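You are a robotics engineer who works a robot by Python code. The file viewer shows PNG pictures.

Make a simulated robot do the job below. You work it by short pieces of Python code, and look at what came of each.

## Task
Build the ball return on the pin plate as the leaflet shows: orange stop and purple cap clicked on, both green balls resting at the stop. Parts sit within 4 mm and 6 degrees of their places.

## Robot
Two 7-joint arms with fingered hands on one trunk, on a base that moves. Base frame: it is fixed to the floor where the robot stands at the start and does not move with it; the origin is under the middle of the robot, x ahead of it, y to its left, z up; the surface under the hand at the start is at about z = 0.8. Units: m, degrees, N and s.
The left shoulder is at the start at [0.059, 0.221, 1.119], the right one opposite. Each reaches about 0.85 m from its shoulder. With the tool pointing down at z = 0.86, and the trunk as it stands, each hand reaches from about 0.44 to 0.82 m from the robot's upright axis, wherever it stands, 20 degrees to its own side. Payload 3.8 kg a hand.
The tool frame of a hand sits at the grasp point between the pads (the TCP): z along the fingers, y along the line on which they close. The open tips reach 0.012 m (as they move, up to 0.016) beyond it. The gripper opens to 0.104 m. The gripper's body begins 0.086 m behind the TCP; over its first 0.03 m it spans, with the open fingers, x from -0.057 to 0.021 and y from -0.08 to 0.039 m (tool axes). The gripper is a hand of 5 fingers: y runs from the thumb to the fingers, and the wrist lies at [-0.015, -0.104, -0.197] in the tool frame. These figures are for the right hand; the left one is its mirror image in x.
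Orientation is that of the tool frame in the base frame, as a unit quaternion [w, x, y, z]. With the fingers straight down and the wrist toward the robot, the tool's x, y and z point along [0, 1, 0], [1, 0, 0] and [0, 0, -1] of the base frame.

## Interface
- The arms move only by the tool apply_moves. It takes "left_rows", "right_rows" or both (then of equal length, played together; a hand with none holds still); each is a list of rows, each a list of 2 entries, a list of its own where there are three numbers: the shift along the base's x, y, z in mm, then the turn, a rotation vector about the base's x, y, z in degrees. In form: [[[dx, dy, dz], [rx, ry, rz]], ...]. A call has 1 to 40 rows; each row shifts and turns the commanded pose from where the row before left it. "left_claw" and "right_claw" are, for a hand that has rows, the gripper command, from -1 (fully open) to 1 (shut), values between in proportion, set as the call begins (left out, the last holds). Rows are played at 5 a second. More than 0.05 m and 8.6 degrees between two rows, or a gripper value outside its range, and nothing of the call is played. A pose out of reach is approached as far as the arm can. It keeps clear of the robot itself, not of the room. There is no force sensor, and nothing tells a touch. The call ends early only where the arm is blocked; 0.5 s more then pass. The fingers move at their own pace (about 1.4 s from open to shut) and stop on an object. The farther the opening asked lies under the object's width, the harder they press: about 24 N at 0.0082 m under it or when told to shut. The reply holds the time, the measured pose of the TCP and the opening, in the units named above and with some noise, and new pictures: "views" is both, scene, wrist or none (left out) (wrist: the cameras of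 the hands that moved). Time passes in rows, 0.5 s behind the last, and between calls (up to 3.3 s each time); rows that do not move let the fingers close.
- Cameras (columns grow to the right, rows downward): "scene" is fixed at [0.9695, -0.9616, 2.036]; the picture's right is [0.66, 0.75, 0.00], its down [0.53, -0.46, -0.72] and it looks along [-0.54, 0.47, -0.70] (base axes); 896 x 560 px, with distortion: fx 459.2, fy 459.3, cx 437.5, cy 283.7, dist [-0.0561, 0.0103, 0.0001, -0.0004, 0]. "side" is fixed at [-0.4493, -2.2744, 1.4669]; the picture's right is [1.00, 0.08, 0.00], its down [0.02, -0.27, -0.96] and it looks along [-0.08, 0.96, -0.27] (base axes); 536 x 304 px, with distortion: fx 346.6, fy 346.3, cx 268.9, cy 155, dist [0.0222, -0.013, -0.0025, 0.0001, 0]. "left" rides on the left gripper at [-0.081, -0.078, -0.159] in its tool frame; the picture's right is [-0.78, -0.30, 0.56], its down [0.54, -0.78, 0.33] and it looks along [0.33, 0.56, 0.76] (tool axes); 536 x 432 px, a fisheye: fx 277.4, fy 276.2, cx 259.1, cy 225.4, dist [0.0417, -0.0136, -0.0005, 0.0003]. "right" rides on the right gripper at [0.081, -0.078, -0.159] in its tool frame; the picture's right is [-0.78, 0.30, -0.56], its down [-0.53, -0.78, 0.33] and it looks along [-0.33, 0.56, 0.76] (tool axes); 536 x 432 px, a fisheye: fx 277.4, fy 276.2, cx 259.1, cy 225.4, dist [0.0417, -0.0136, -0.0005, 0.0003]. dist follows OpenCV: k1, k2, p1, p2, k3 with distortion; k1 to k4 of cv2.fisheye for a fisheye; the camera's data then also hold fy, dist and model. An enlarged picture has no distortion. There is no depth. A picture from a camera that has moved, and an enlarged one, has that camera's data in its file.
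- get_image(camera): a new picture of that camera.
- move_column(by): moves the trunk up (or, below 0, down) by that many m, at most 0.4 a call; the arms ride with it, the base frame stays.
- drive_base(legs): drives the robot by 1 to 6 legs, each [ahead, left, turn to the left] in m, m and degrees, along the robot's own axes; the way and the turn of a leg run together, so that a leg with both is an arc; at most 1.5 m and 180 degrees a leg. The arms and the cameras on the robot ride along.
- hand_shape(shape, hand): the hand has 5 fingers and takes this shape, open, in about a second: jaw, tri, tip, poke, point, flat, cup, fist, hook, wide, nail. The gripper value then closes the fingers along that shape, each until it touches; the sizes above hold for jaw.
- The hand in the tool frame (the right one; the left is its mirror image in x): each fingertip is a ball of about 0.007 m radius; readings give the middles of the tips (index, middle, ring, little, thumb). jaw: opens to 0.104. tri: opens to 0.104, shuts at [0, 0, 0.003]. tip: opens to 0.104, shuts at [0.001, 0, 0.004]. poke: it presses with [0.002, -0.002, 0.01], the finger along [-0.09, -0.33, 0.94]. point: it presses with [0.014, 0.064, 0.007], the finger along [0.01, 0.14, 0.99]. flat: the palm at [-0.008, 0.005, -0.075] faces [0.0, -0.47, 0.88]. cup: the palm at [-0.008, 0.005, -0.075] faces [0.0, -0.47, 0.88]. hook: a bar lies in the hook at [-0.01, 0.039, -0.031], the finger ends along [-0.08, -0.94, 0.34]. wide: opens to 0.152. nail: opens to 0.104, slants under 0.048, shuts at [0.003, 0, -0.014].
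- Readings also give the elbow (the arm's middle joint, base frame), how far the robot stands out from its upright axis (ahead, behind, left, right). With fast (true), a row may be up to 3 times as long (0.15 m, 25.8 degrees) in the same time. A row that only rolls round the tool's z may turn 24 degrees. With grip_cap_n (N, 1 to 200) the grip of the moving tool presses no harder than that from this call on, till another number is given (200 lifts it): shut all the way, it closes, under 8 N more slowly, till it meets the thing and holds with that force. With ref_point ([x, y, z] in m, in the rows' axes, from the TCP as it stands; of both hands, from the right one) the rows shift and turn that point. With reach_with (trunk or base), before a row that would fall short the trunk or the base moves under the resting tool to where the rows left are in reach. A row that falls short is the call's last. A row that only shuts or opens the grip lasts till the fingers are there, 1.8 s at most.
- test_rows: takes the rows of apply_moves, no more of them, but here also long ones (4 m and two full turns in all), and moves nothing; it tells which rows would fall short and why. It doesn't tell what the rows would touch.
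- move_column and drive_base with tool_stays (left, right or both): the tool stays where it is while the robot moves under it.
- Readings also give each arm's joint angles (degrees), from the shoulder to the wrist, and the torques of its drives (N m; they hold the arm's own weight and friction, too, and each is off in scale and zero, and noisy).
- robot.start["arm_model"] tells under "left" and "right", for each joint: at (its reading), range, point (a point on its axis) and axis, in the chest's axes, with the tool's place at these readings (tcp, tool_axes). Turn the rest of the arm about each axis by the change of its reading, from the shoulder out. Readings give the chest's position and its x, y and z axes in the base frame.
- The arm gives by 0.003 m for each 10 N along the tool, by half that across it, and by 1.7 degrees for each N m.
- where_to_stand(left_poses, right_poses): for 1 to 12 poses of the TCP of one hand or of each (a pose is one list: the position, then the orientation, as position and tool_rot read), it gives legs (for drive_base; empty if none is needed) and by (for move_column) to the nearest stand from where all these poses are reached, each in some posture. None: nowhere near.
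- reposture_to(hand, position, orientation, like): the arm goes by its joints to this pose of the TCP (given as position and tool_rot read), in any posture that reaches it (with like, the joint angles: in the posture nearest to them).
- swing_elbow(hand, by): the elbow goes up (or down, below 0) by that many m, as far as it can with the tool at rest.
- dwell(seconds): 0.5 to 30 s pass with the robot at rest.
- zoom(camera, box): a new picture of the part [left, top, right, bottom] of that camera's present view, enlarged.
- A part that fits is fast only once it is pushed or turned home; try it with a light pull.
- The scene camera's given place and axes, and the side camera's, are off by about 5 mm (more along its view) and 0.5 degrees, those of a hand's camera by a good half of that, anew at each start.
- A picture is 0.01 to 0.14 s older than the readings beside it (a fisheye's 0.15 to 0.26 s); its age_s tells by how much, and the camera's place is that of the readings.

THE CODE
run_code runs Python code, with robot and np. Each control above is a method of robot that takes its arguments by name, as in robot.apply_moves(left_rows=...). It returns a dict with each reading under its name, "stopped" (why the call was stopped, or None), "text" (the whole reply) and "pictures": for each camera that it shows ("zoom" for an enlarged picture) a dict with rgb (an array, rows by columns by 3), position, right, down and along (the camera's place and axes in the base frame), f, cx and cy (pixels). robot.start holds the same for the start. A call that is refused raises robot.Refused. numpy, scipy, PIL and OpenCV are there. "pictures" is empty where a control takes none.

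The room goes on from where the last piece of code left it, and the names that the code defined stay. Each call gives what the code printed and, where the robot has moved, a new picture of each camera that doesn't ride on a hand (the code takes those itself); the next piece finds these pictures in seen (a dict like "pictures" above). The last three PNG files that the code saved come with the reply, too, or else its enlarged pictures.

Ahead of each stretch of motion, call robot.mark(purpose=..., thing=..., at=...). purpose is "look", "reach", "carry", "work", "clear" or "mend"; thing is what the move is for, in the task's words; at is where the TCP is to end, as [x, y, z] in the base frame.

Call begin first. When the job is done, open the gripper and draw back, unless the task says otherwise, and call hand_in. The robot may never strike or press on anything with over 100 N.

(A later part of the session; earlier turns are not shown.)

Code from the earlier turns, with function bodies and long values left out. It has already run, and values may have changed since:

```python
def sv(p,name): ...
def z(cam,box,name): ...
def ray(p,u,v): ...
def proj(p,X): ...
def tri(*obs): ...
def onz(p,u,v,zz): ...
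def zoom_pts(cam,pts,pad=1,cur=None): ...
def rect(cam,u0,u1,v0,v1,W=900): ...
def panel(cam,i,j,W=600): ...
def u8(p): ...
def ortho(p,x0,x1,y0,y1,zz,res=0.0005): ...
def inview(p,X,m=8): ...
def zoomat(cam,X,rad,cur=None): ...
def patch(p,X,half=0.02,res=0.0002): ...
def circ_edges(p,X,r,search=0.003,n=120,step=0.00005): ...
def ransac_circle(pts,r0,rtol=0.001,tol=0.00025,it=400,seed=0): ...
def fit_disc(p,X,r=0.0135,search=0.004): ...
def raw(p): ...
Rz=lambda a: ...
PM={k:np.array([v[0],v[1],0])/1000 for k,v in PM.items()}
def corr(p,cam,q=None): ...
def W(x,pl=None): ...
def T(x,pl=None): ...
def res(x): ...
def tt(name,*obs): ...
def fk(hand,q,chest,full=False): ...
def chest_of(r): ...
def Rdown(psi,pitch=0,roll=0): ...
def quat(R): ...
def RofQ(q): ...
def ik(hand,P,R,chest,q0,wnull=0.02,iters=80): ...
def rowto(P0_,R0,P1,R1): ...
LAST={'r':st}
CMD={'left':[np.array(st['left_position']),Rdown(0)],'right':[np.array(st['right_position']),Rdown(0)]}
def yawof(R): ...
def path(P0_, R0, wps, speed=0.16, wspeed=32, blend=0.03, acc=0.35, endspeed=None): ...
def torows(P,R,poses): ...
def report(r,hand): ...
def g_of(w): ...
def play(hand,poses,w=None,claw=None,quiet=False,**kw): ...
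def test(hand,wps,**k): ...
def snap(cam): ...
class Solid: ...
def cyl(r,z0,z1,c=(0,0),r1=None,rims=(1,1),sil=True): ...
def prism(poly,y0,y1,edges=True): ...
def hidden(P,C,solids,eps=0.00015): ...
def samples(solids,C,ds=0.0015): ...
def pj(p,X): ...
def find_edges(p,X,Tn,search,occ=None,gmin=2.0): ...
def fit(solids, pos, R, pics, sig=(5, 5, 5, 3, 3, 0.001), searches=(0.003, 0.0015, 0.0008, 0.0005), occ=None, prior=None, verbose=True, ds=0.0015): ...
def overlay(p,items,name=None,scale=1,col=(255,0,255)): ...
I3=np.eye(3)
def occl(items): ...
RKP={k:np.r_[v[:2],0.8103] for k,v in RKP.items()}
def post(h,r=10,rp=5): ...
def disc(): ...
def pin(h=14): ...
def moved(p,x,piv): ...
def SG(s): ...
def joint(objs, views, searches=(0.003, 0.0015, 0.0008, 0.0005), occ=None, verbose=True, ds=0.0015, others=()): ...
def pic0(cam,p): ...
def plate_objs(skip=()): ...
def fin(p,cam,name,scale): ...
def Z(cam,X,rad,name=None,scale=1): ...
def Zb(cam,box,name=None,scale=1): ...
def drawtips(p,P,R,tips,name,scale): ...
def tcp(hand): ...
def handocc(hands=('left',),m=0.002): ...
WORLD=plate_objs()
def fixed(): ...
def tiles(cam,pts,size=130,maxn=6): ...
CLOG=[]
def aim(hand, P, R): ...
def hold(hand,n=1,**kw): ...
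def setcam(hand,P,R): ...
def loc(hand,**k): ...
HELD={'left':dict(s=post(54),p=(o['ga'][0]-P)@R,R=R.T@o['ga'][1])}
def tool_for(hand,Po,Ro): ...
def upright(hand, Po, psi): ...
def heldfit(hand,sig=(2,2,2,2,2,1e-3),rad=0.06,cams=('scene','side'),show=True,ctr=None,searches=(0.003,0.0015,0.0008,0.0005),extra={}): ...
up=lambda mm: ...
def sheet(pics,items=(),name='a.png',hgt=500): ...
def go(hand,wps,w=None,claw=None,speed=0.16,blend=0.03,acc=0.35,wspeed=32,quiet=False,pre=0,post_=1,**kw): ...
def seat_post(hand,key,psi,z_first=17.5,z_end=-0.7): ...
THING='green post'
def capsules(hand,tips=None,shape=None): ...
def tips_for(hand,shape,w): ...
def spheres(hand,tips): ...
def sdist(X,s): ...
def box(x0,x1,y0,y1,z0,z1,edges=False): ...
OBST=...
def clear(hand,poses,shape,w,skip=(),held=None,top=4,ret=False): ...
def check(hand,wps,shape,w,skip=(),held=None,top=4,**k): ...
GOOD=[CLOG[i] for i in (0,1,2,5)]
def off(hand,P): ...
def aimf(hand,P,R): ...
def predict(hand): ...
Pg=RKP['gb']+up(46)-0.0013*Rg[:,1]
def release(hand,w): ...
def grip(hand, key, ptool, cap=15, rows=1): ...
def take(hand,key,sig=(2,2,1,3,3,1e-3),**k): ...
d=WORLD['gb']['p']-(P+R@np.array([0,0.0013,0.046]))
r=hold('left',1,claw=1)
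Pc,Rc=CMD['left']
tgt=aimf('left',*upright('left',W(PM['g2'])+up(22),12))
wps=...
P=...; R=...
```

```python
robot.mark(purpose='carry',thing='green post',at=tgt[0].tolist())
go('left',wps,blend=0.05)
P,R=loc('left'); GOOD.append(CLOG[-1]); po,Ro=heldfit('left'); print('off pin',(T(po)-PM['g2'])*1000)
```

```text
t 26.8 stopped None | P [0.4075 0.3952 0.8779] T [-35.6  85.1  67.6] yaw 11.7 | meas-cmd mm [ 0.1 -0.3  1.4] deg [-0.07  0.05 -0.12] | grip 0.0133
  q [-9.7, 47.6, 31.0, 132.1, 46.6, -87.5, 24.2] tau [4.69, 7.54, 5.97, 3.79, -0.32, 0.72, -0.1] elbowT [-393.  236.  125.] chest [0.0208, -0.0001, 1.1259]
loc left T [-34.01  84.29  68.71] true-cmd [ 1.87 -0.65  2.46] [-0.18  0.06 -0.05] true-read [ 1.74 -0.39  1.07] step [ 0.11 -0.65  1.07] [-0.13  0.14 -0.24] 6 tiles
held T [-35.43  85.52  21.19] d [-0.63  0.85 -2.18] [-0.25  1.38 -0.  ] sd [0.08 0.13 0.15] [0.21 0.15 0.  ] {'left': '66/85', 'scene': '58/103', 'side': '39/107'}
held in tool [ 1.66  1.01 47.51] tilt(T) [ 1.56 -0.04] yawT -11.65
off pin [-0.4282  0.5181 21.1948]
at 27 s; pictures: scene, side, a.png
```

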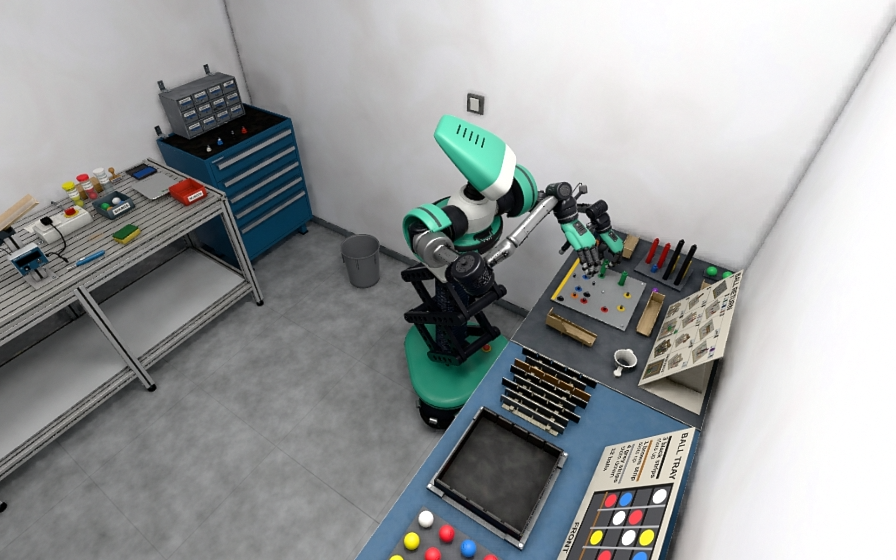

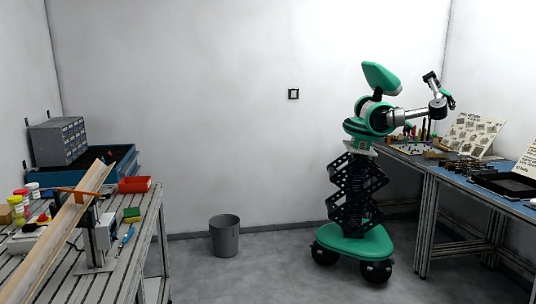

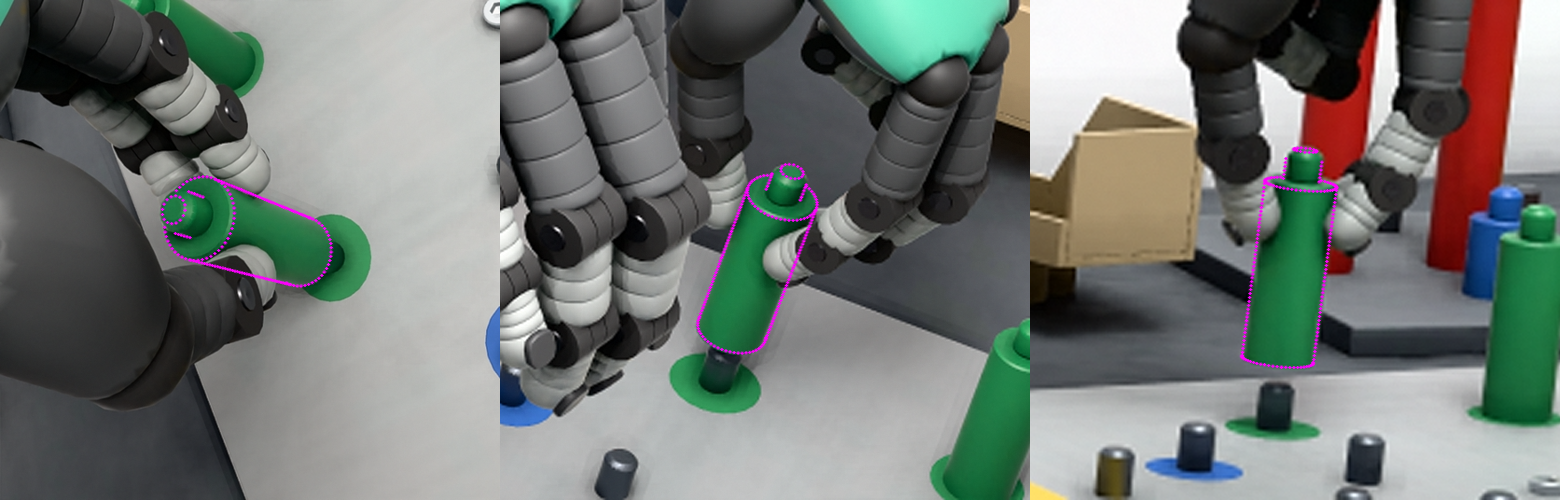

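```python
seat_post('left','g2',12)
P,R=loc('left'); po,Ro=heldfit('left'); print('off pin',(T(po)-PM['g2'])*1000)
WORLD['G2']=dict(s=post(54),p=W(PM['g2']),R=I3); WORLD.pop('pin_g2')
OBST['rpin_a']=dict(s=[cyl(5,0,14)],p=np.array([0.5716,0.6795,0.8103]),R=I3); OBST['rpin_b']=dict(s=[cyl(5,0,14)],p=np.array([0.617,0.686,0.8103]),R=I3)
OBST['rpin_c']=dict(s=[cyl(5,0,14)],p=RKP['ga'],R=I3); OBST['rpin_d']=dict(s=[cyl(5,0,14)],p=RKP['gb'],R=I3)
for key in ('ba','bb'):
    for psi in range(-60,75,10):
        Rg=Rdown(psi); Pg=RKP[key]+up(17)-0.0013*Rg[:,1]
        print(key,psi,end=' '); clear('left',[(Pg+up(120),Rg),(Pg,Rg)],'tri',0.029,skip=(key,'rack','table'),top=3)
```

```text
t 28.7 stopped None | P [0.4065 0.3944 0.8562] T [-36.8  84.6  45.9] yaw 12.0 | meas-cmd mm [-0.2 -0.4  1.6] deg [-0.18 -0.11 -0.03] | grip 0.0134
  q [-13.5, 45.1, 30.4, 132.6, 42.9, -82.5, 23.7] tau [4.08, 7.56, 5.2, 3.71, -0.23, 0.48, -0.06] elbowT [-413.  233.  120.] chest [0.0205, -0.0002, 1.1263]
loc left T [-34.5   84.26  46.42] true-cmd [ 2.11 -0.11  2.04] [-0.11 -0.07  0.01] true-read [2.27 0.25 0.48] step [0.44 0.21 0.06] [ 0.07 -0.12  0.05] 6 tiles
held T [-35.04  84.98   0.2 ] d [-0.37 -0.63  1.31] [-0.5  0.3 -0. ] sd [0.09 0.13 0.16] [0.16 0.14 0.  ] {'left': '71/86', 'scene': '60/104', 'side': '47/106'}
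held in tool [ 1.11  0.49 46.21] tilt(T) [0.28 0.36] yawT -11.34
off pin [-0.0364 -0.0196  0.1988]
ba -60 clear: hand-ka -11.9 @0.31 [44, 20, -86]; hand-rb -6.2 @1.00 [23, -25, -113]; hand-ra -2.8 @0.81 [-5, -33, -69]
ba -50 clear: hand-rb -7.7 @1.00 [24, -20, -110]; hand-ka -5.8 @0.31 [31, 28, -80]; hand-ra -5.0 @0.81 [-5, -33, -69]
ba -40 clear: hand-rb -10.0 @1.00 [36, -20, -110]; hand-ra -5.9 @0.62 [-2, -38, -50]; hand-ka -2.0 @0.31 [31, 28, -80]
ba -30 clear: hand-rb -13.0 @1.00 [37, -15, -107]; hand-ka -6.3 @0.00 [14, 42, -33]; hand-ya -5.2 @0.81 [51, 16, -38]
ba -20 clear: hand-rb -14.2 @1.00 [38, -10, -104]; hand-ka -6.8 @0.00 [14, 42, -33]; hand-ya -4.3 @1.00 [48, 21, -68]
ba -10 clear: hand-rb -17.2 @1.00 [39, -5, -101]; hand-ka -5.4 @0.00 [9, 42, -33]; hand-ra -0.9 @1.00 [15, -66, -146]
ba 0 clear: hand-rb -16.6 @1.00 [42, 10, -92]; hand-ka -2.4 @0.00 [4, 42, -33]; hand-ra -1.2 @1.00 [34, -30, -116]
ba 10 clear: hand-rb -17.9 @1.00 [43, 15, -89]; hand-ra -3.1 @1.00 [35, -25, -113]; hand-ka -0.8 @0.00 [-10, 35, -35]
ba 20 clear: hand-rb -18.7 @1.00 [43, 15, -89]; hand-ra -3.6 @1.00 [36, -20, -110]; hand-ka -1.6 @0.00 [-15, 35, -35]
ba 30 clear: hand-rb -16.8 @1.00 [28, 20, -86]; hand-ra -3.0 @1.00 [38, -10, -104]; hand-ka 0.3 @0.00 [-15, 35, -35]
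ba 40 clear: hand-rb -18.7 @1.00 [31, 28, -80]; hand-ra -5.4 @1.00 [40, 0, -98]; hand-ka 4.8 @0.00 [-15, 35, -35]
ba 50 clear: hand-rb -11.6 @0.94 [31, 28, -80]; hand-ra -7.8 @1.00 [41, 5, -95]; hand-ya 8.8 @0.75 [4, 42, -33]
ba 60 clear: hand-rb -11.8 @0.56 [14, 42, -33]; hand-ra -10.3 @1.00 [42, 10, -92]; hand-ya 11.2 @0.75 [-10, 35, -35]
ba 70 clear: hand-rb -16.3 @0.62 [10, 40, -41]; hand-ra -15.1 @0.62 [51, 16, -38]; hand-ya 10.5 @0.75 [-15, 35, -35]
bb -60 clear: hand-wall -28.7 @0.00 [15, -104, -197]; hand-rpin_b -1.8 @1.00 [-9, 22, 3]; hand-yb 10.1 @0.75 [-15, 35, -35]
bb -50 clear: hand-wall -24.9 @0.00 [15, -104, -197]; hand-rpin_b -3.3 @1.00 [-9, 22, 3]; hand-yb 9.9 @0.75 [-15, 35, -35]
bb -40 clear: hand-wall -18.1 @0.00 [15, -104, -197]; hand-rpin_b -3.9 @1.00 [-9, 22, 3]; hand-yb 12.2 @0.75 [-15, 35, -35]
bb -30 clear: hand-wall -8.4 @0.00 [15, -104, -197]; hand-rpin_b -3.6 @1.00 [-9, 22, 3]; hand-yb 16.4 @0.75 [-15, 35, -35]
bb -20 clear: hand-rpin_b -2.2 @1.00 [-9, 22, 3]; hand-wall 4.0 @0.00 [15, -104, -197]; hand-rpin_a 18.6 @1.00 [0, -23, -1]
bb -10 clear: hand-rpin_b -0.3 @1.00 [-9, 22, 3]; hand-rpin_a 14.5 @1.00 [0, -23, -1]; hand-wall 18.5 @0.00 [15, -104, -197]
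bb 0 clear: hand-rpin_b 1.9 @1.00 [-9, 22, 3]; hand-rpin_a 10.9 @1.00 [0, -25, -4]; hand-rb 29.0 @1.00 [-81, -78, -159]
bb 10 clear: hand-rpin_b 4.2 @1.00 [-9, 22, 3]; hand-rpin_a 7.9 @1.00 [0, -25, -4]; hand-ka 14.5 @0.94 [-81, -78, -159]
bb 20 clear: hand-ka -5.1 @0.94 [-81, -78, -159]; hand-rpin_a 6.1 @1.00 [0, -25, -4]; hand-rpin_b 6.6 @1.00 [-9, 22, 3]
bb 30 clear: hand-ka -21.7 @1.00 [-85, -85, -172]; hand-rpin_a 6.1 @1.00 [0, -25, -4]; hand-rpin_b 8.9 @1.00 [-9, 22, 3]
bb 40 clear: hand-ka -20.0 @1.00 [-85, -85, -172]; hand-kb -4.2 @0.94 [-81, -78, -159]; hand-rpin_a 7.7 @1.00 [0, -25, -4]
bb 50 clear: hand-kb -23.6 @0.94 [-81, -78, -159]; hand-ka 0.4 @1.00 [-85, -85, -172]; hand-rpin_b 8.8 @1.00 [0, -22, 2]
bb 60 clear: hand-kb -22.3 @0.94 [-81, -78, -159]; hand-rpin_b 6.4 @1.00 [0, -22, 2]; hand-ka 7.2 @1.00 [15, -91, -180]
bb 70 clear: hand-ka -7.4 @1.00 [15, -91, -180]; hand-kb -3.9 @1.00 [-85, -85, -172]; hand-rpin_b 4.0 @1.00 [0, -22, 2]
at 29 s; pictures: scene, side, a.png
```

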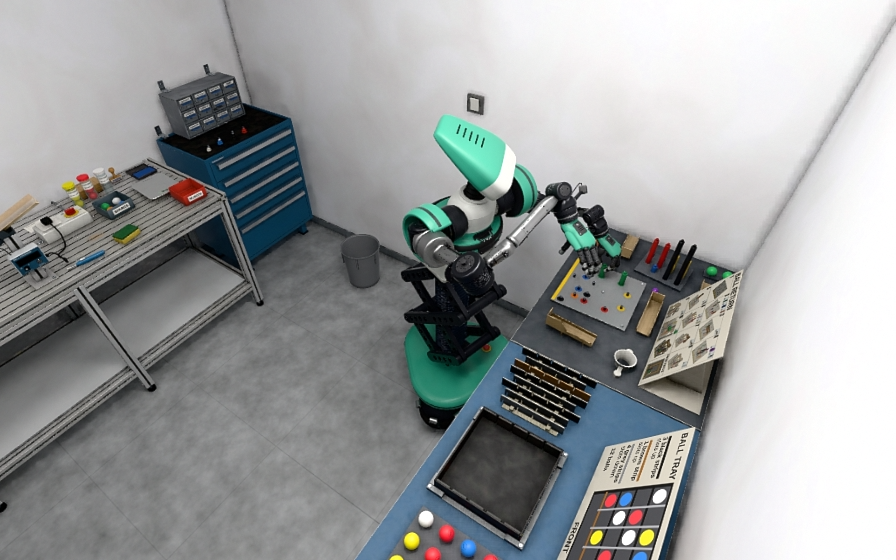

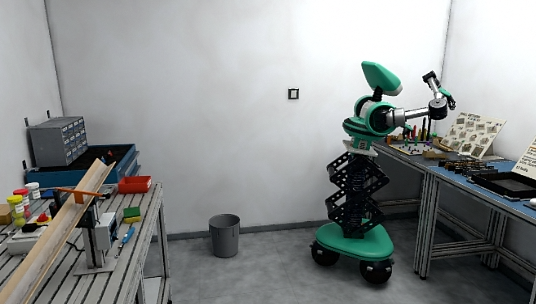

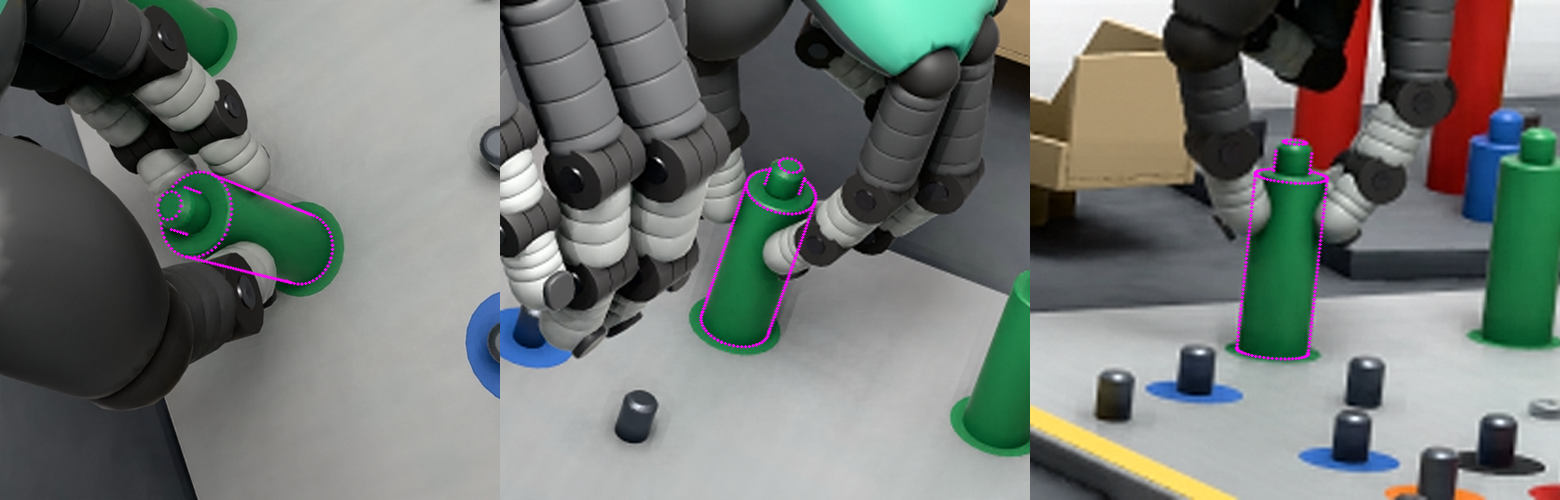

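```python
def reachable(hand,P,R):
    r=robot.test_rows(**{hand+'_rows':[rowto(*CMD[hand],P,R)]}); return r['text'].split('\n')[0][:150]
def gpose(key,h,psi,pit,rol,hand='left'):
    Rg=Rdown(psi,pit,rol); return WORLD[key]['p']+up(h)-Rg@np.array([0,0.0008,0.003]),Rg
resu=[]
for psi in range(-20,71,10):
    for pit in (0,-10,-20):
        for rol in (0,10,20,25,30):
            Pg,Rg=gpose('ba',14,psi,pit,rol)
            s_=clear('left',[(Pg-Rg[:,2]*0.03,Rg),(Pg,Rg)],'tri',0.029,skip=('ba','rack','table'),ret=True)
            resu.append((round(s_[0][1][0]*1000,1),psi,pit,rol,s_[0][0][1]))
for rol in (0,10,20,25,30):
    for pit in (0,-10,-20): print(sorted([x for x in resu if x[3]==rol and x[2]==pit])[-2:])
for psi in (10,15,20,25):
    for pit in (0,-8,-14,-20):
        Pg,Rg=gpose('bb',14,psi,pit,0)
        print(psi,pit,end=' ');clear('left',[(Pg+up(100),Rg),(Pg,Rg)],'tri',0.029,skip=('bb','rack','table'),top=3); print('     ',reachable('left',Pg,Rg))
```

```text
[(np.float64(-11.9), 50, 0, 0, 'rb'), (np.float64(-11.6), 60, 0, 0, 'rb')]
[(np.float64(-11.5), 30, -10, 0, 'ra'), (np.float64(-10.4), 40, -10, 0, 'ra')]
[(np.float64(-9.8), 60, -20, 0, 'ra'), (np.float64(-6.6), 70, -20, 0, 'rb')]
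[(np.float64(-8.6), 0, 0, 10, 'rb'), (np.float64(-7.6), -20, 0, 10, 'rb')]
[(np.float64(-3.4), 50, -10, 10, 'rb'), (np.float64(-0.0), 40, -10, 10, 'rb')]
[(np.float64(-2.3), 40, -20, 10, 'ra'), (np.float64(-0.4), 30, -20, 10, 'ra')]
[(np.float64(-5.0), -10, 0, 20, 'ka'), (np.float64(-1.1), -20, 0, 20, 'ka')]
[(np.float64(-3.1), -10, -10, 20, 'rb'), (np.float64(-2.3), -20, -10, 20, 'rb')]
[(np.float64(2.0), 40, -20, 20, 'ka'), (np.float64(2.7), 30, -20, 20, 'rb')]
[(np.float64(-3.6), -10, 0, 25, 'ka'), (np.float64(1.6), -20, 0, 25, 'ka')]
[(np.float64(-0.1), -10, -10, 25, 'rb'), (np.float64(2.6), -20, -10, 25, 'rb')]
[(np.float64(1.0), 40, -20, 25, 'ka'), (np.float64(3.9), 30, -20, 25, 'rb')]
[(np.float64(-1.7), -10, 0, 30, 'ka'), (np.float64(3.7), -20, 0, 30, 'ka')]
[(np.float64(3.9), -10, -10, 30, 'rb'), (np.float64(7.1), -20, -10, 30, 'ka')]
[(np.float64(2.5), -20, -20, 30, 'rb'), (np.float64(3.1), 20, -20, 30, 'rb')]
10 0 clear: hand-rpin_b 4.7 @1.00 [-9, 22, 3]; hand-rpin_a 8.2 @1.00 [0, -25, -4]; hand-ka 14.2 @0.92 [-81, -78, -159]
      left hand would fall short: row 1 (row 1: the arm is stretched; short by 0.033 m and 0.0 degrees; the last pose is in reach with the trunk moved by -0
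10 -8 clear: hand-rpin_b 4.8 @1.00 [-9, 22, 3]; hand-rpin_a 6.0 @1.00 [0, -26, -7]; hand-rb 19.8 @1.00 [-81, -78, -159]
      left hand would fall short: row 1 (row 1: the arm is stretched; short by 0.016 m and 0.0 degrees; the last pose is in reach with the trunk moved by -0
10 -14 clear: hand-rpin_a 2.7 @1.00 [-5, -31, -16]; hand-rpin_b 5.1 @1.00 [-9, 22, 3]; hand-ra 13.5 @1.00 [-81, -78, -159]
      left hand would fall short: row 1 (row 1: the arm is stretched; short by 0.004 m and 0.0 degrees; the last pose is in reach with the trunk moved by -0
10 -20 clear: hand-rpin_a -1.1 @1.00 [-5, -31, -16]; hand-ra -0.9 @1.00 [-81, -78, -159]; hand-rpin_b 5.5 @1.00 [-9, 22, 3]
      every row is in reach
15 0 clear: hand-ka 4.3 @0.92 [-81, -78, -159]; hand-rpin_b 5.9 @1.00 [-9, 22, 3]; hand-rpin_a 7.2 @1.00 [0, -25, -4]
      left hand would fall short: row 1 (row 1: the arm is stretched; short by 0.028 m and 0.0 degrees; the last pose is in reach with the trunk moved by -0
15 -8 clear: hand-rpin_a 4.7 @1.00 [0, -26, -7]; hand-rpin_b 6.0 @1.00 [-9, 22, 3]; hand-ka 20.5 @0.77 [-81, -78, -159]
      left hand would fall short: row 1 (row 1: the arm is stretched; short by 0.007 m and 0.0 degrees; the last pose is in reach with the trunk moved by -0
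15 -14 clear: hand-rpin_a 2.3 @1.00 [-5, -31, -16]; hand-rpin_b 6.2 @1.00 [-9, 22, 3]; hand-rb 17.2 @1.00 [-81, -78, -159]
      every row is in reach
15 -20 clear: hand-rpin_a -1.6 @1.00 [-5, -31, -16]; hand-rpin_b 6.5 @1.00 [-9, 22, 3]; hand-ra 9.5 @1.00 [-81, -78, -159]
      every row is in reach
20 0 clear: hand-ka -5.3 @0.92 [-81, -78, -159]; hand-rpin_a 6.6 @1.00 [0, -25, -4]; hand-rpin_b 7.1 @1.00 [-9, 22, 3]
      left hand would fall short: row 1 (row 1: the arm is stretched; short by 0.023 m and 1.0 degrees; the last pose is in reach with the trunk moved by -0
20 -8 clear: hand-rpin_a 3.9 @1.00 [0, -26, -7]; hand-rpin_b 7.2 @1.00 [-9, 22, 3]; hand-ka 9.7 @0.77 [-81, -78, -159]
      every row is in reach
20 -14 clear: hand-rpin_a 1.5 @1.00 [0, -28, -10]; hand-rpin_b 7.3 @1.00 [-9, 22, 3]; hand-rb 14.7 @1.00 [15, -66, -146]
      every row is in reach
20 -20 clear: hand-rpin_a -1.8 @1.00 [0, -31, -16]; hand-ra 7.5 @1.00 [15, -79, -163]; hand-rpin_b 7.6 @1.00 [-9, 22, 3]
      every row is in reach
25 0 clear: hand-ka -14.5 @1.00 [-85, -85, -172]; hand-rpin_a 6.3 @1.00 [0, -25, -4]; hand-rpin_b 8.3 @1.00 [-9, 22, 3]
      left hand would fall short: row 1 (row 1: the arm is stretched; short by 0.018 m and 1.0 degrees; the last pose is in reach with the trunk moved by -0
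25 -8 clear: hand-ka -1.2 @0.77 [-81, -78, -159]; hand-rpin_a 3.6 @1.00 [0, -26, -7]; hand-rpin_b 8.3 @1.00 [-9, 22, 3]
      every row is in reach
25 -14 clear: hand-rpin_a 1.1 @1.00 [0, -28, -10]; hand-rb 6.7 @1.00 [15, -66, -146]; hand-rpin_b 8.4 @1.00 [-9, 22, 3]
      every row is in reach
25 -20 clear: hand-ra -2.7 @1.00 [15, -79, -163]; hand-rpin_a -2.0 @1.00 [0, -31, -16]; hand-rb 2.8 @1.00 [15, -66, -146]
      every row is in reach
at 29 s; pictures: scene, side
```

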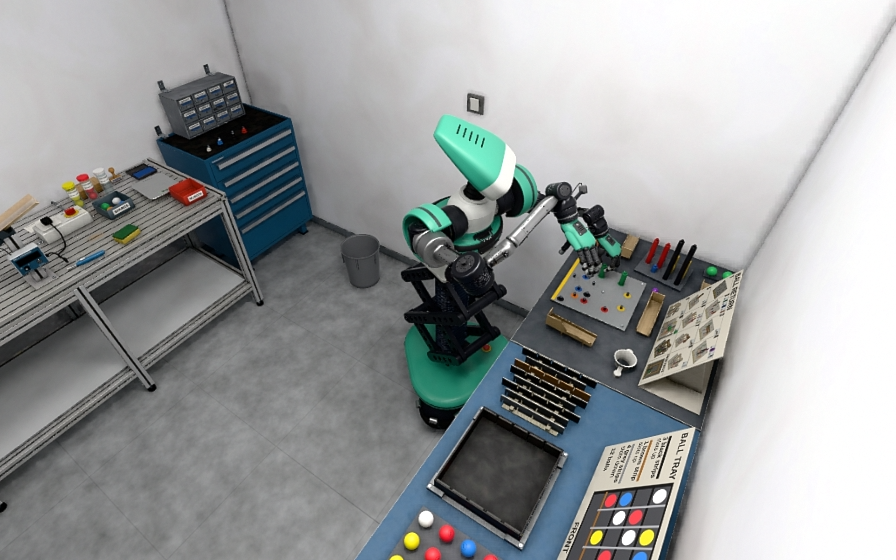

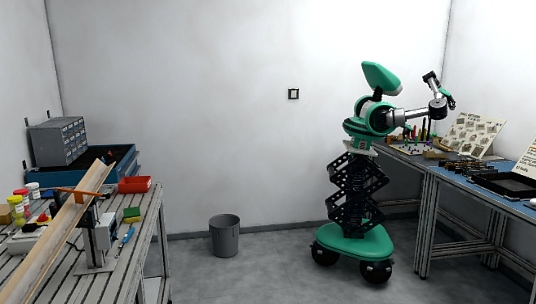

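```python
resu=[]
for psi in range(-70,-9,10):
    for pit in (5,0,-5,-10):
        for rol in (25,30,35,40):
            Pg,Rg=gpose('ba',15.5,psi,pit,rol)
            s_=clear('left',[(Pg-Rg[:,2]*0.03,Rg),(Pg,Rg)],'tri',0.029,skip=('ba','rack','table'),ret=True)
            resu.append((float(round(s_[0][1][0]*1000,1)),psi,pit,rol,s_[0][0][1],float(round(s_[1][1][0]*1000,1)),s_[1][0][1]))
for rol in (25,30,35,40):
    for pit in (5,0,-5,-10): print(sorted([x for x in resu if x[3]==rol and x[2]==pit])[-2:])
```

```text
[(3.4, -30, 5, 25, 'ka', 8.3, 'rb'), (5.2, -40, 5, 25, 'ka', 7.0, 'ra')]
[(4.9, -30, 0, 25, 'ka', 5.5, 'rb'), (5.0, -40, 0, 25, 'ra', 7.2, 'rb')]
[(3.0, -30, -5, 25, 'rb', 5.2, 'ra'), (3.4, -20, -5, 25, 'rb', 4.6, 'ka')]
[(1.0, -30, -10, 25, 'rb', 3.4, 'ra'), (2.6, -20, -10, 25, 'rb', 6.3, 'ka')]
[(4.5, -50, 5, 30, 'ra', 5.6, 'ka'), (7.2, -40, 5, 30, 'ra', 8.0, 'ka')]
[(5.2, -40, 0, 30, 'ra', 9.9, 'ka'), (5.9, -30, 0, 30, 'ka', 7.9, 'ra')]
[(5.3, -20, -5, 30, 'ka', 8.5, 'rb'), (5.8, -30, -5, 30, 'ra', 7.6, 'rb')]
[(4.0, -30, -10, 30, 'ra', 5.8, 'rb'), (7.1, -20, -10, 30, 'ka', 7.6, 'rb')]
[(5.2, -30, 5, 35, 'ka', 11.1, 'ra'), (7.6, -40, 5, 35, 'ra', 9.4, 'ka')]
[(5.5, -40, 0, 35, 'ra', 11.3, 'ka'), (7.0, -30, 0, 35, 'ka', 8.7, 'ra')]
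[(6.0, -20, -5, 35, 'ka', 11.0, 'ra'), (6.5, -30, -5, 35, 'ra', 9.0, 'ka')]
[(6.6, -10, -10, 35, 'ka', 8.5, 'rb'), (8.0, -20, -10, 35, 'ka', 8.9, 'ra')]
[(6.2, -30, 5, 40, 'ka', 12.1, 'ra'), (8.1, -40, 5, 40, 'ra', 10.7, 'ka')]
[(5.9, -40, 0, 40, 'ra', 12.7, 'ka'), (8.2, -30, 0, 40, 'ka', 9.6, 'ra')]
[(6.9, -20, -5, 40, 'ka', 12.1, 'ra'), (7.3, -30, -5, 40, 'ra', 10.3, 'ka')]
[(7.0, -10, -10, 40, 'ka', 13.5, 'rb'), (9.0, -20, -10, 40, 'ka', 9.8, 'ra')]
at 29 s; pictures: none, as the robot has not moved
```

```python
def follow(hand,poses,q0=None,chest=None,wn=0.02):
    r=LAST['r']; q=np.array(r[hand+'_joint angles'] if q0 is None else q0,float); chest=chest or chest_of(r); out=[]
    for P_,R_ in poses:
        q,err,marg,pts=ik(hand,P_,R_,chest,q,wnull=wn,iters=16); out.append((q.copy(),err,marg,pts))
    return out
def armclear(hand,poses,top=3):
    F=follow(hand,poses); S=[]
    for q,err,marg,pts in F:
        e,f_,w_=pts[3],pts[4],pts[5]
        S+=[np.r_[e,0.085],np.r_[f_,0.045],np.r_[w_,0.055]]+[np.r_[f_+(w_-f_)*t,0.04] for t in (.2,.4,.6,.8)]
    S=np.array(S); res=[]
    for k,o in list(WORLD.items())+list(OBST.items()):
        if o.get('flat'): continue
        d=np.min([sdist((S[:,:3]-o['p'])@o['R'],s) for s in o['s']],0)-S[:,3]; res.append((round(float(d.min())*1000),k))
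    print('arm:',sorted(res)[:top],'end q',F[-1][0].round(),'elbowT',(T(F[-1][3][3])*1000).round(),'max err %.4f'%max(f[1] for f in F),'min margin %.0f'%min(f[2] for f in F))
def check(hand,wps,shape,w,skip=(),held=None,top=4,**k):
    poses=[tuple(CMD[hand])]+path(*CMD[hand],wps,**k)
    clear(hand,poses,shape,w,skip,held,top); armclear(hand,poses); return test(hand,wps,**k)
Pc,Rc=CMD['left']; Pg,Rg=gpose('ba',15.5,-33,0,32); tg=aimf('left',Pg,Rg)
pre=(tg[0]-Rg[:,2]*0.035,tg[1])
wps=[(Pc+up(50),Rc),(tg[0]-Rg[:,2]*0.11+[0.0,-0.01,0],Rdown(-28,0,30)),pre]
check('left',wps+[tg],'tri',0.031,blend=0.04,top=8)
for key,psi in (('b1',-33),('b1',-50),('b1',-10),('b2',-33),('b2',0)):
    Rp=Rdown(psi,0,32); Pp=W(PM[key])+up(15.5)-Rp@np.array([0,0.0008,0.003])
    print(key,psi,reachable('left',Pp,Rp)); clear('left',[(Pp+up(60),Rp),(Pp,Rp)],'tri',0.029,skip=('pin_'+key,'table'),top=5); armclear('left',path(Pc,Rc,[(Pp,Rp)]))
```

```text
clear: hand-ba 3.4 @0.98 [9, 22, 4]; hand-rack 3.5 @1.00 [-9, 22, 3]; hand-ra 4.9 @1.00 [5, -32, -16]; hand-G2 5.4 @0.00 [9, 22, 4]; hand-ka 7.6 @1.00 [14, 34, -9]; hand-rb 10.7 @1.00 [41, -4, -43]; hand-table 13.5 @1.00 [-9, 22, 3]; hand-ya 24.7 @1.00 [51, 16, -38]
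arm: [(43, 'gate0'), (72, 'ra'), (81, 'chuteA')] end q [ -2.  71.  11.  88.  76. -41. -52.] elbowT [-335.  273.  215.] max err 0.0000 min margin 11
16 rows: every row is in reach
b1 -33 left hand would fall short: row 1 (row 1: joint 4 at its end (1 is at the shoulder); short by 0.058 m and 24.0 degrees; the last pose is in reach with
clear: hand-pin_o -1.2 @1.00 [-14, 29, -10]; hand-plate 3.2 @1.00 [-9, 22, 3]; hand-pin_k1 6.8 @1.00 [9, 22, 4]; hand-pin_r2 21.8 @1.00 [4, 33, -9]; hand-pin_p2 33.6 @1.00 [0, -31, -16]
arm: [(94, 'wall'), (107, 'gate0'), (116, 'plate')] end q [-20.  60.   2. 143.  13. -68.  10.] elbowT [-394.  266.  170.] max err 0.0715 min margin 1
b1 -50 left hand would fall short: row 1 (row 1: joint 4 at its end (1 is at the shoulder); short by 0.05 m and 26.0 degrees; the last pose is in reach with 
clear: hand-pin_o -0.7 @1.00 [-14, 29, -10]; hand-plate 3.2 @1.00 [-9, 22, 3]; hand-pin_k1 10.6 @1.00 [9, 22, 4]; hand-pin_r2 24.1 @1.00 [11, 33, -9]; hand-pin_p2 28.4 @1.00 [-5, -31, -16]
arm: [(102, 'wall'), (106, 'gate0'), (122, 'pin_p2')] end q [-30.  51.  17. 143.  33. -56. -22.] elbowT [-443.  257.  156.] max err 0.0516 min margin 1
b1 -10 left hand would fall short: row 1 (row 1: joint 4 at its end (1 is at the shoulder); short by 0.054 m and 16.0 degrees; the last pose is in reach with
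clear: hand-plate 3.2 @1.00 [-9, 22, 3]; hand-pin_k1 5.7 @1.00 [9, 26, -1]; hand-pin_o 9.7 @1.00 [-14, 29, -10]; hand-pin_r2 18.0 @1.00 [-14, 29, -10]; hand-pin_p2 41.5 @1.00 [0, -22, 2]
arm: [(98, 'table'), (100, 'wall'), (108, 'gate0')] end q [ 10.  58. -29. 143.   3. -94.  31.] elbowT [-328.  233.  143.] max err 0.0266 min margin 1
b2 -33 left hand would fall short: row 1 (row 1: joint 4 at its end (1 is at the shoulder); short by 0.024 m and 19.0 degrees; the last pose is in reach with
clear: hand-plate 3.2 @1.00 [-9, 22, 3]; hand-pin_p1 10.0 @1.00 [9, 26, -1]; hand-pin_p2 24.5 @1.00 [-5, -31, -16]; hand-pin_b1 28.5 @1.00 [-15, 35, -35]; hand-G2 32.7 @1.00 [51, 16, -38]
arm: [(106, 'gate0'), (116, 'wall'), (118, 'plate')] end q [-36.  38.  28. 143.  29. -60. -22.] elbowT [-505.  228.  136.] max err 0.0603 min margin 1
b2 0 left hand would fall short: row 1 (row 1: joint 4 at its end (1 is at the shoulder); short by 0.022 m and 11.0 degrees; the last pose is in reach with
clear: hand-plate 3.2 @1.00 [-9, 22, 3]; hand-pin_p1 6.0 @1.00 [-11, 29, -10]; hand-pin_p2 9.1 @1.00 [-5, -31, -16]; hand-G2 26.8 @1.00 [51, 16, -38]; hand-pin_b1 39.8 @1.00 [-15, 35, -35]
arm: [(91, 'wall'), (108, 'gate0'), (126, 'plate')] end q [-15.  64.  -1. 143.   7. -89.  36.] elbowT [-375.  269.  181.] max err 0.0380 min margin 1
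at 29 s; pictures: scene, side
```

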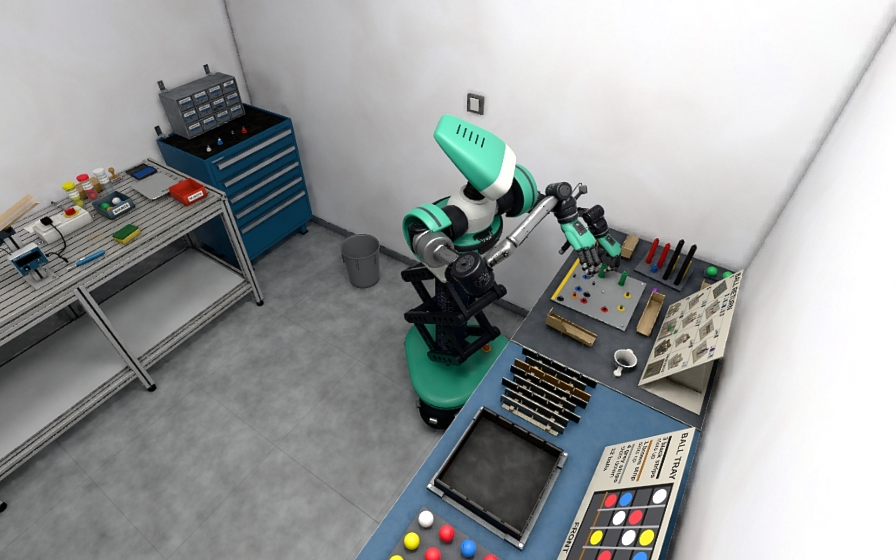

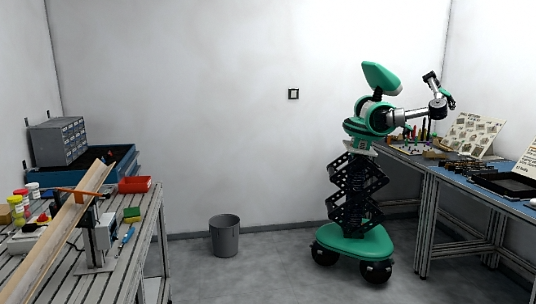

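```python
for key,psi,pit,rol in [('b2',20,0,32),('b2',30,0,32),('b2',45,0,32),('b1',15,0,32),('b1',30,0,32),('b1',45,0,32),('b1',-20,-8,0),('b1',-35,-8,0),('b1',-50,-8,0),('b2',-20,-8,0),('b2',-35,-8,0),('b2',-50,-8,0),('b1',45,-8,0),('b1',60,-8,0)]:
    Rp=Rdown(psi,pit,rol); Pp=W(PM[key])+up(15)-Rp@np.array([0,0.0008,0.003])
    print(key,psi,pit,rol,reachable('left',Pp,Rp)[:100],'|',reachable('left',Pp+up(50),Rp)[:100]); clear('left',[(Pp+up(60),Rp),(Pp,Rp)],'tri',0.029,skip=('pin_'+key,'table','plate'),top=3); armclear('left',path(Pc,Rc,[(Pp,Rp)]))
```

```text
b2 20 0 32 every row is in reach | every row is in reach
clear: hand-pin_p1 -0.9 @1.00 [-14, 29, -10]; hand-pin_p2 6.1 @1.00 [-5, -31, -16]; hand-G2 18.6 @0.75 [14, 33, -9]
arm: [(95, 'wall'), (97, 'gate0'), (110, 'table')] end q [  15.   64.  -28.  140.   10. -110.   53.] elbowT [-312.  245.  171.] max err 0.0000 min margin 3
b2 30 0 32 every row is in reach | every row is in reach
clear: hand-pin_p1 -0.1 @1.00 [-14, 29, -10]; hand-pin_p2 7.0 @1.00 [0, -26, -7]; hand-G2 15.2 @0.75 [14, 33, -9]
arm: [(76, 'gate0'), (95, 'wall'), (103, 'table')] end q [  32.   65.  -43.  136.   17. -114.   65.] elbowT [-279.  236.  185.] max err 0.0216 min margin 1
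b2 45 0 32 every row is in reach | every row is in reach
clear: hand-pin_p1 6.2 @1.00 [-14, 29, -10]; hand-pin_p2 8.3 @1.00 [0, -25, -4]; hand-G2 9.3 @1.00 [14, 42, -33]
arm: [(73, 'gate0'), (95, 'wall'), (111, 'orange')] end q [  72.   67.  -83.  129.   39. -114.   90.] elbowT [-226.  222.  246.] max err 0.0547 min margin 1
b1 15 0 32 every row is in reach | every row is in reach
clear: hand-pin_k1 0.4 @1.00 [-11, 29, -10]; hand-pin_r2 19.1 @1.00 [-15, 35, -35]; hand-pin_o 24.1 @1.00 [-14, 29, -10]
arm: [(53, 'table'), (76, 'orange'), (78, 'plate')] end q [  30.   48.  -44.  136.    1. -114.   48.] elbowT [-275.  181.  120.] max err 0.0314 min margin 1
b1 30 0 32 every row is in reach | every row is in reach
clear: hand-pin_k1 -3.5 @1.00 [-14, 29, -10]; hand-pin_o 23.3 @1.00 [-5, -31, -16]; hand-pin_r2 24.5 @1.00 [-15, 35, -35]
arm: [(55, 'gate0'), (64, 'orange'), (79, 'table')] end q [  73.   54.  -84.  129.   33. -114.   85.] elbowT [-191.  174.  222.] max err 0.0828 min margin 1
b1 45 0 32 every row is in reach | every row is in reach
clear: hand-pin_k1 -1.1 @1.00 [-14, 29, -10]; hand-pin_o 15.5 @1.00 [-5, -31, -16]; hand-pin_p1 32.9 @1.00 [14, 33, -9]
arm: [(61, 'gate0'), (81, 'orange'), (90, 'table')] end q [ 103.   47. -114.  121.   61. -114.  109.] elbowT [-154.  139.  309.] max err 0.0675 min margin 1
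b1 -20 -8 0 every row is in reach | left hand would fall short: row 1 (row 1: joint 4 at its end (1 is at the shoulder); short by 0.017 
clear: hand-pin_k1 4.6 @1.00 [9, 24, 1]; hand-pin_o 14.2 @1.00 [-9, 22, 3]; hand-pin_r2 27.3 @1.00 [-14, 29, -10]
arm: [(105, 'gate0'), (125, 'wall'), (134, 'table')] end q [-23.  42.  21. 142.  48. -62.   2.] elbowT [-451.  230.  120.] max err 0.0000 min margin 2
b1 -35 -8 0 every row is in reach | every row is in reach
clear: hand-pin_k1 5.4 @1.00 [9, 24, 1]; hand-pin_o 10.0 @1.00 [-9, 22, 3]; hand-pin_r2 25.6 @1.00 [4, 33, -9]
arm: [(102, 'gate0'), (122, 'wall'), (124, 'G2')] end q [-21.  46.  24. 136.  65. -62. -17.] elbowT [-436.  238.  128.] max err 0.0000 min margin 8
b1 -50 -8 0 every row is in reach | every row is in reach
clear: hand-pin_o 8.0 @1.00 [-9, 23, 1]; hand-pin_k1 9.3 @1.00 [9, 22, 4]; hand-pin_r2 23.7 @1.00 [14, 33, -9]
arm: [(87, 'gate0'), (105, 'G2'), (111, 'orange')] end q [-17.  50.  22. 129.  80. -66. -35.] elbowT [-411.  246.  137.] max err 0.0000 min margin 10
b2 -20 -8 0 every row is in reach | every row is in reach
clear: hand-G2 -3.2 @1.00 [51, 16, -38]; hand-pin_p1 9.6 @1.00 [9, 26, -1]; hand-pin_p2 26.4 @1.00 [-5, -31, -16]
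arm: [(92, 'gate0'), (108, 'orange'), (126, 'wall')] end q [-28.  34.  38. 137.  63. -66. -18.] elbowT [-492.  212.  112.] max err 0.0000 min margin 7
b2 -35 -8 0 every row is in reach | every row is in reach
clear: hand-G2 -1.8 @1.00 [51, 16, -38]; hand-pin_p1 8.6 @1.00 [9, 26, -1]; hand-pin_p2 32.1 @1.00 [0, -22, 2]
arm: [(68, 'gate0'), (92, 'orange'), (120, 'chuteA')] end q [-26.  38.  38. 130.  77. -70. -34.] elbowT [-470.  224.  118.] max err 0.0000 min margin 11
b2 -50 -8 0 every row is in reach | every row is in reach
clear: hand-G2 5.3 @1.00 [41, -4, -43]; hand-pin_p1 11.0 @1.00 [9, 24, 1]; hand-pin_p2 28.6 @1.00 [-9, 22, 3]
arm: [(48, 'gate0'), (85, 'orange'), (102, 'chuteA')] end q [-22.  44.  36. 123.  88. -75. -49.] elbowT [-442.  239.  130.] max err 0.0000 min margin 11
b1 45 -8 0 left hand would fall short: row 1 (row 1: joint 4 at its end (1 is at the shoulder); short by 0.045  | left hand would fall short: row 1 (row 1: joint 4 at its end (1 is at the shoulder); short by 0.071 
clear: hand-pin_k1 9.5 @1.00 [-9, 22, 3]; hand-pin_o 23.9 @1.00 [0, -22, 2]; hand-pin_p1 29.6 @1.00 [14, 33, -9]
arm: [(84, 'table'), (108, 'gate0'), (123, 'plate')] end q [   6.   40.  -21.  143.  -10. -110.   73.] elbowT [-360.  177.   76.] max err 0.0123 min margin 1
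b1 60 -8 0 every row is in reach | every row is in reach
clear: hand-pin_k1 14.6 @1.00 [-9, 22, 3]; hand-pin_o 16.7 @1.00 [-5, -31, -16]; hand-pin_p1 31.1 @1.00 [14, 33, -9]
arm: [(67, 'table'), (108, 'gate0'), (108, 'plate')] end q [   5.   15.  -18.  137.  -35. -114.   61.] elbowT [-394.   72.   24.] max err 0.0417 min margin 1
at 29 s; pictures: scene, side
```

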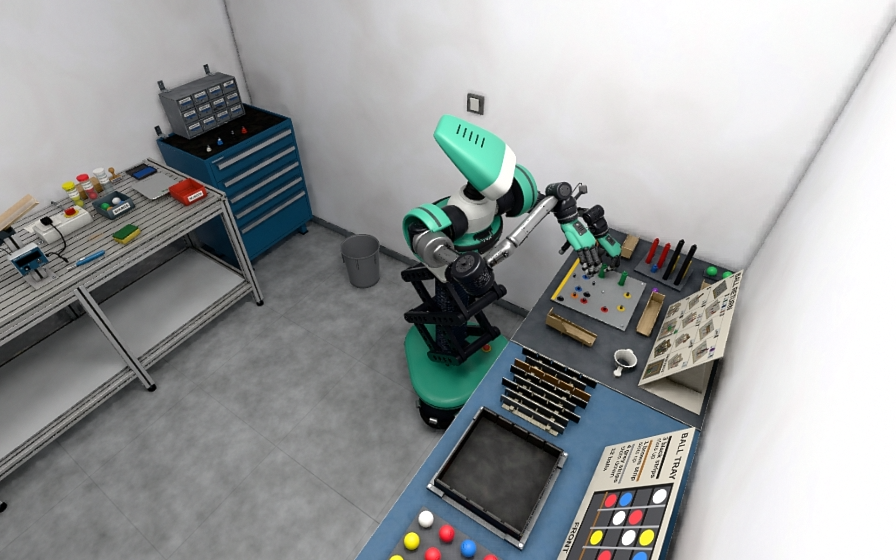

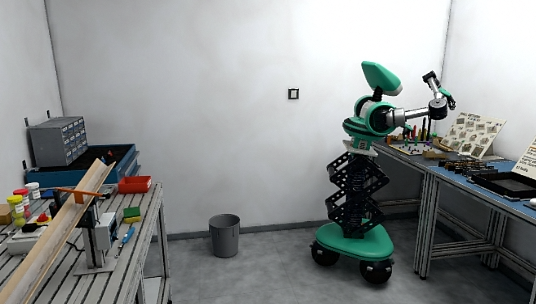

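```python
Pc,Rc=CMD['left']; Pg,Rg=gpose('bb',15,20,-9,0); tg=aimf('left',Pg,Rg)
pre=(tg[0]+up(32),tg[1])
wps=[(Pc+up(55),Rc),(np.array([0.455,0.56,0.975]),Rdown(14,-4)),(np.array([0.55,0.68,0.965]),Rdown(18,-9)),(tg[0]+up(90)+[-0.008,0,0],tg[1]),pre]
if check('left',wps+[tg],'tri',0.030,blend=0.04,top=8):
    release('left',0.030)
    robot.mark(purpose='reach',thing='blue post',at=Pg.tolist()); THING='blue post'
    go('left',wps,blend=0.04)
    P,R=loc('left'); GOOD.append(CLOG[-1])
    pics=[Z('left',WORLD['bb']['p']+up(15),0.05),Z('scene',P,0.07),Z('side',P,0.07)]
    o=joint(dict(fixed(),bb=dict(WORLD['bb'],sig=(2,2,.2,.1,.1,1e-3))),{'l':dict(pics=pics[:1])},occ=handocc())
    sheet(pics,[(post(24.5),*o['bb'])]+[(OBST[k]['s'],OBST[k]['p'],I3) for k in ('rpin_a','rpin_b')])
```

```text
clear: hand-rpin_a 3.8 @1.00 [0, -27, -7]; hand-rack 4.2 @1.00 [0, -22, 2]; hand-bb 4.3 @1.00 [-9, 22, 3]; hand-G2 4.9 @0.00 [9, 22, 4]; hand-rpin_b 7.7 @1.00 [-9, 22, 3]; hand-ka 13.0 @0.99 [-81, -78, -159]; hand-table 14.2 @1.00 [0, -22, 2]; hand-rb 20.7 @1.00 [15, -66, -146]
arm: [(59, 'wall'), (103, 'ka'), (103, 'ra')] end q [-65. 120.  42.  32. 157. -27. -35.] elbowT [-195.  198.  331.] max err 0.1655 min margin 1
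20 rows: every row is in reach
t 34.4 stopped None | P [0.6075 0.6979 0.8614] T [236.9 324.7  51.1] yaw 19.8 | meas-cmd mm [-0.7 -1.   1.1] deg [-0.09  0.09 -0.04] | grip 0.0316
  q [67.5, 52.3, -14.4, 28.7, 55.7, -50.2, -24.5] tau [12.64, 7.93, 2.91, 6.41, 0.2, 0.89, -0.02] elbowT [-193.  180.  232.] chest [0.0208, -0.0001, 1.1264]
loc left T [237.35 325.29  52.56] true-cmd [-0.39 -0.33  2.49] [-0.17  0.04  0.06] true-read [0.33 0.68 1.43] step [-1.45  0.68  2.08] [-0.05  0.22 -0.05] 5 tiles
bb T [239.91 323.88  -0.03] d [ 0.1  -0.15 -0.03] [ 0. -0.  0.] sd [0.11 0.15 0.2 ] [0.1 0.1 0. ] {'l': '84/94'}
at 34 s; pictures: scene, side, a.png
```

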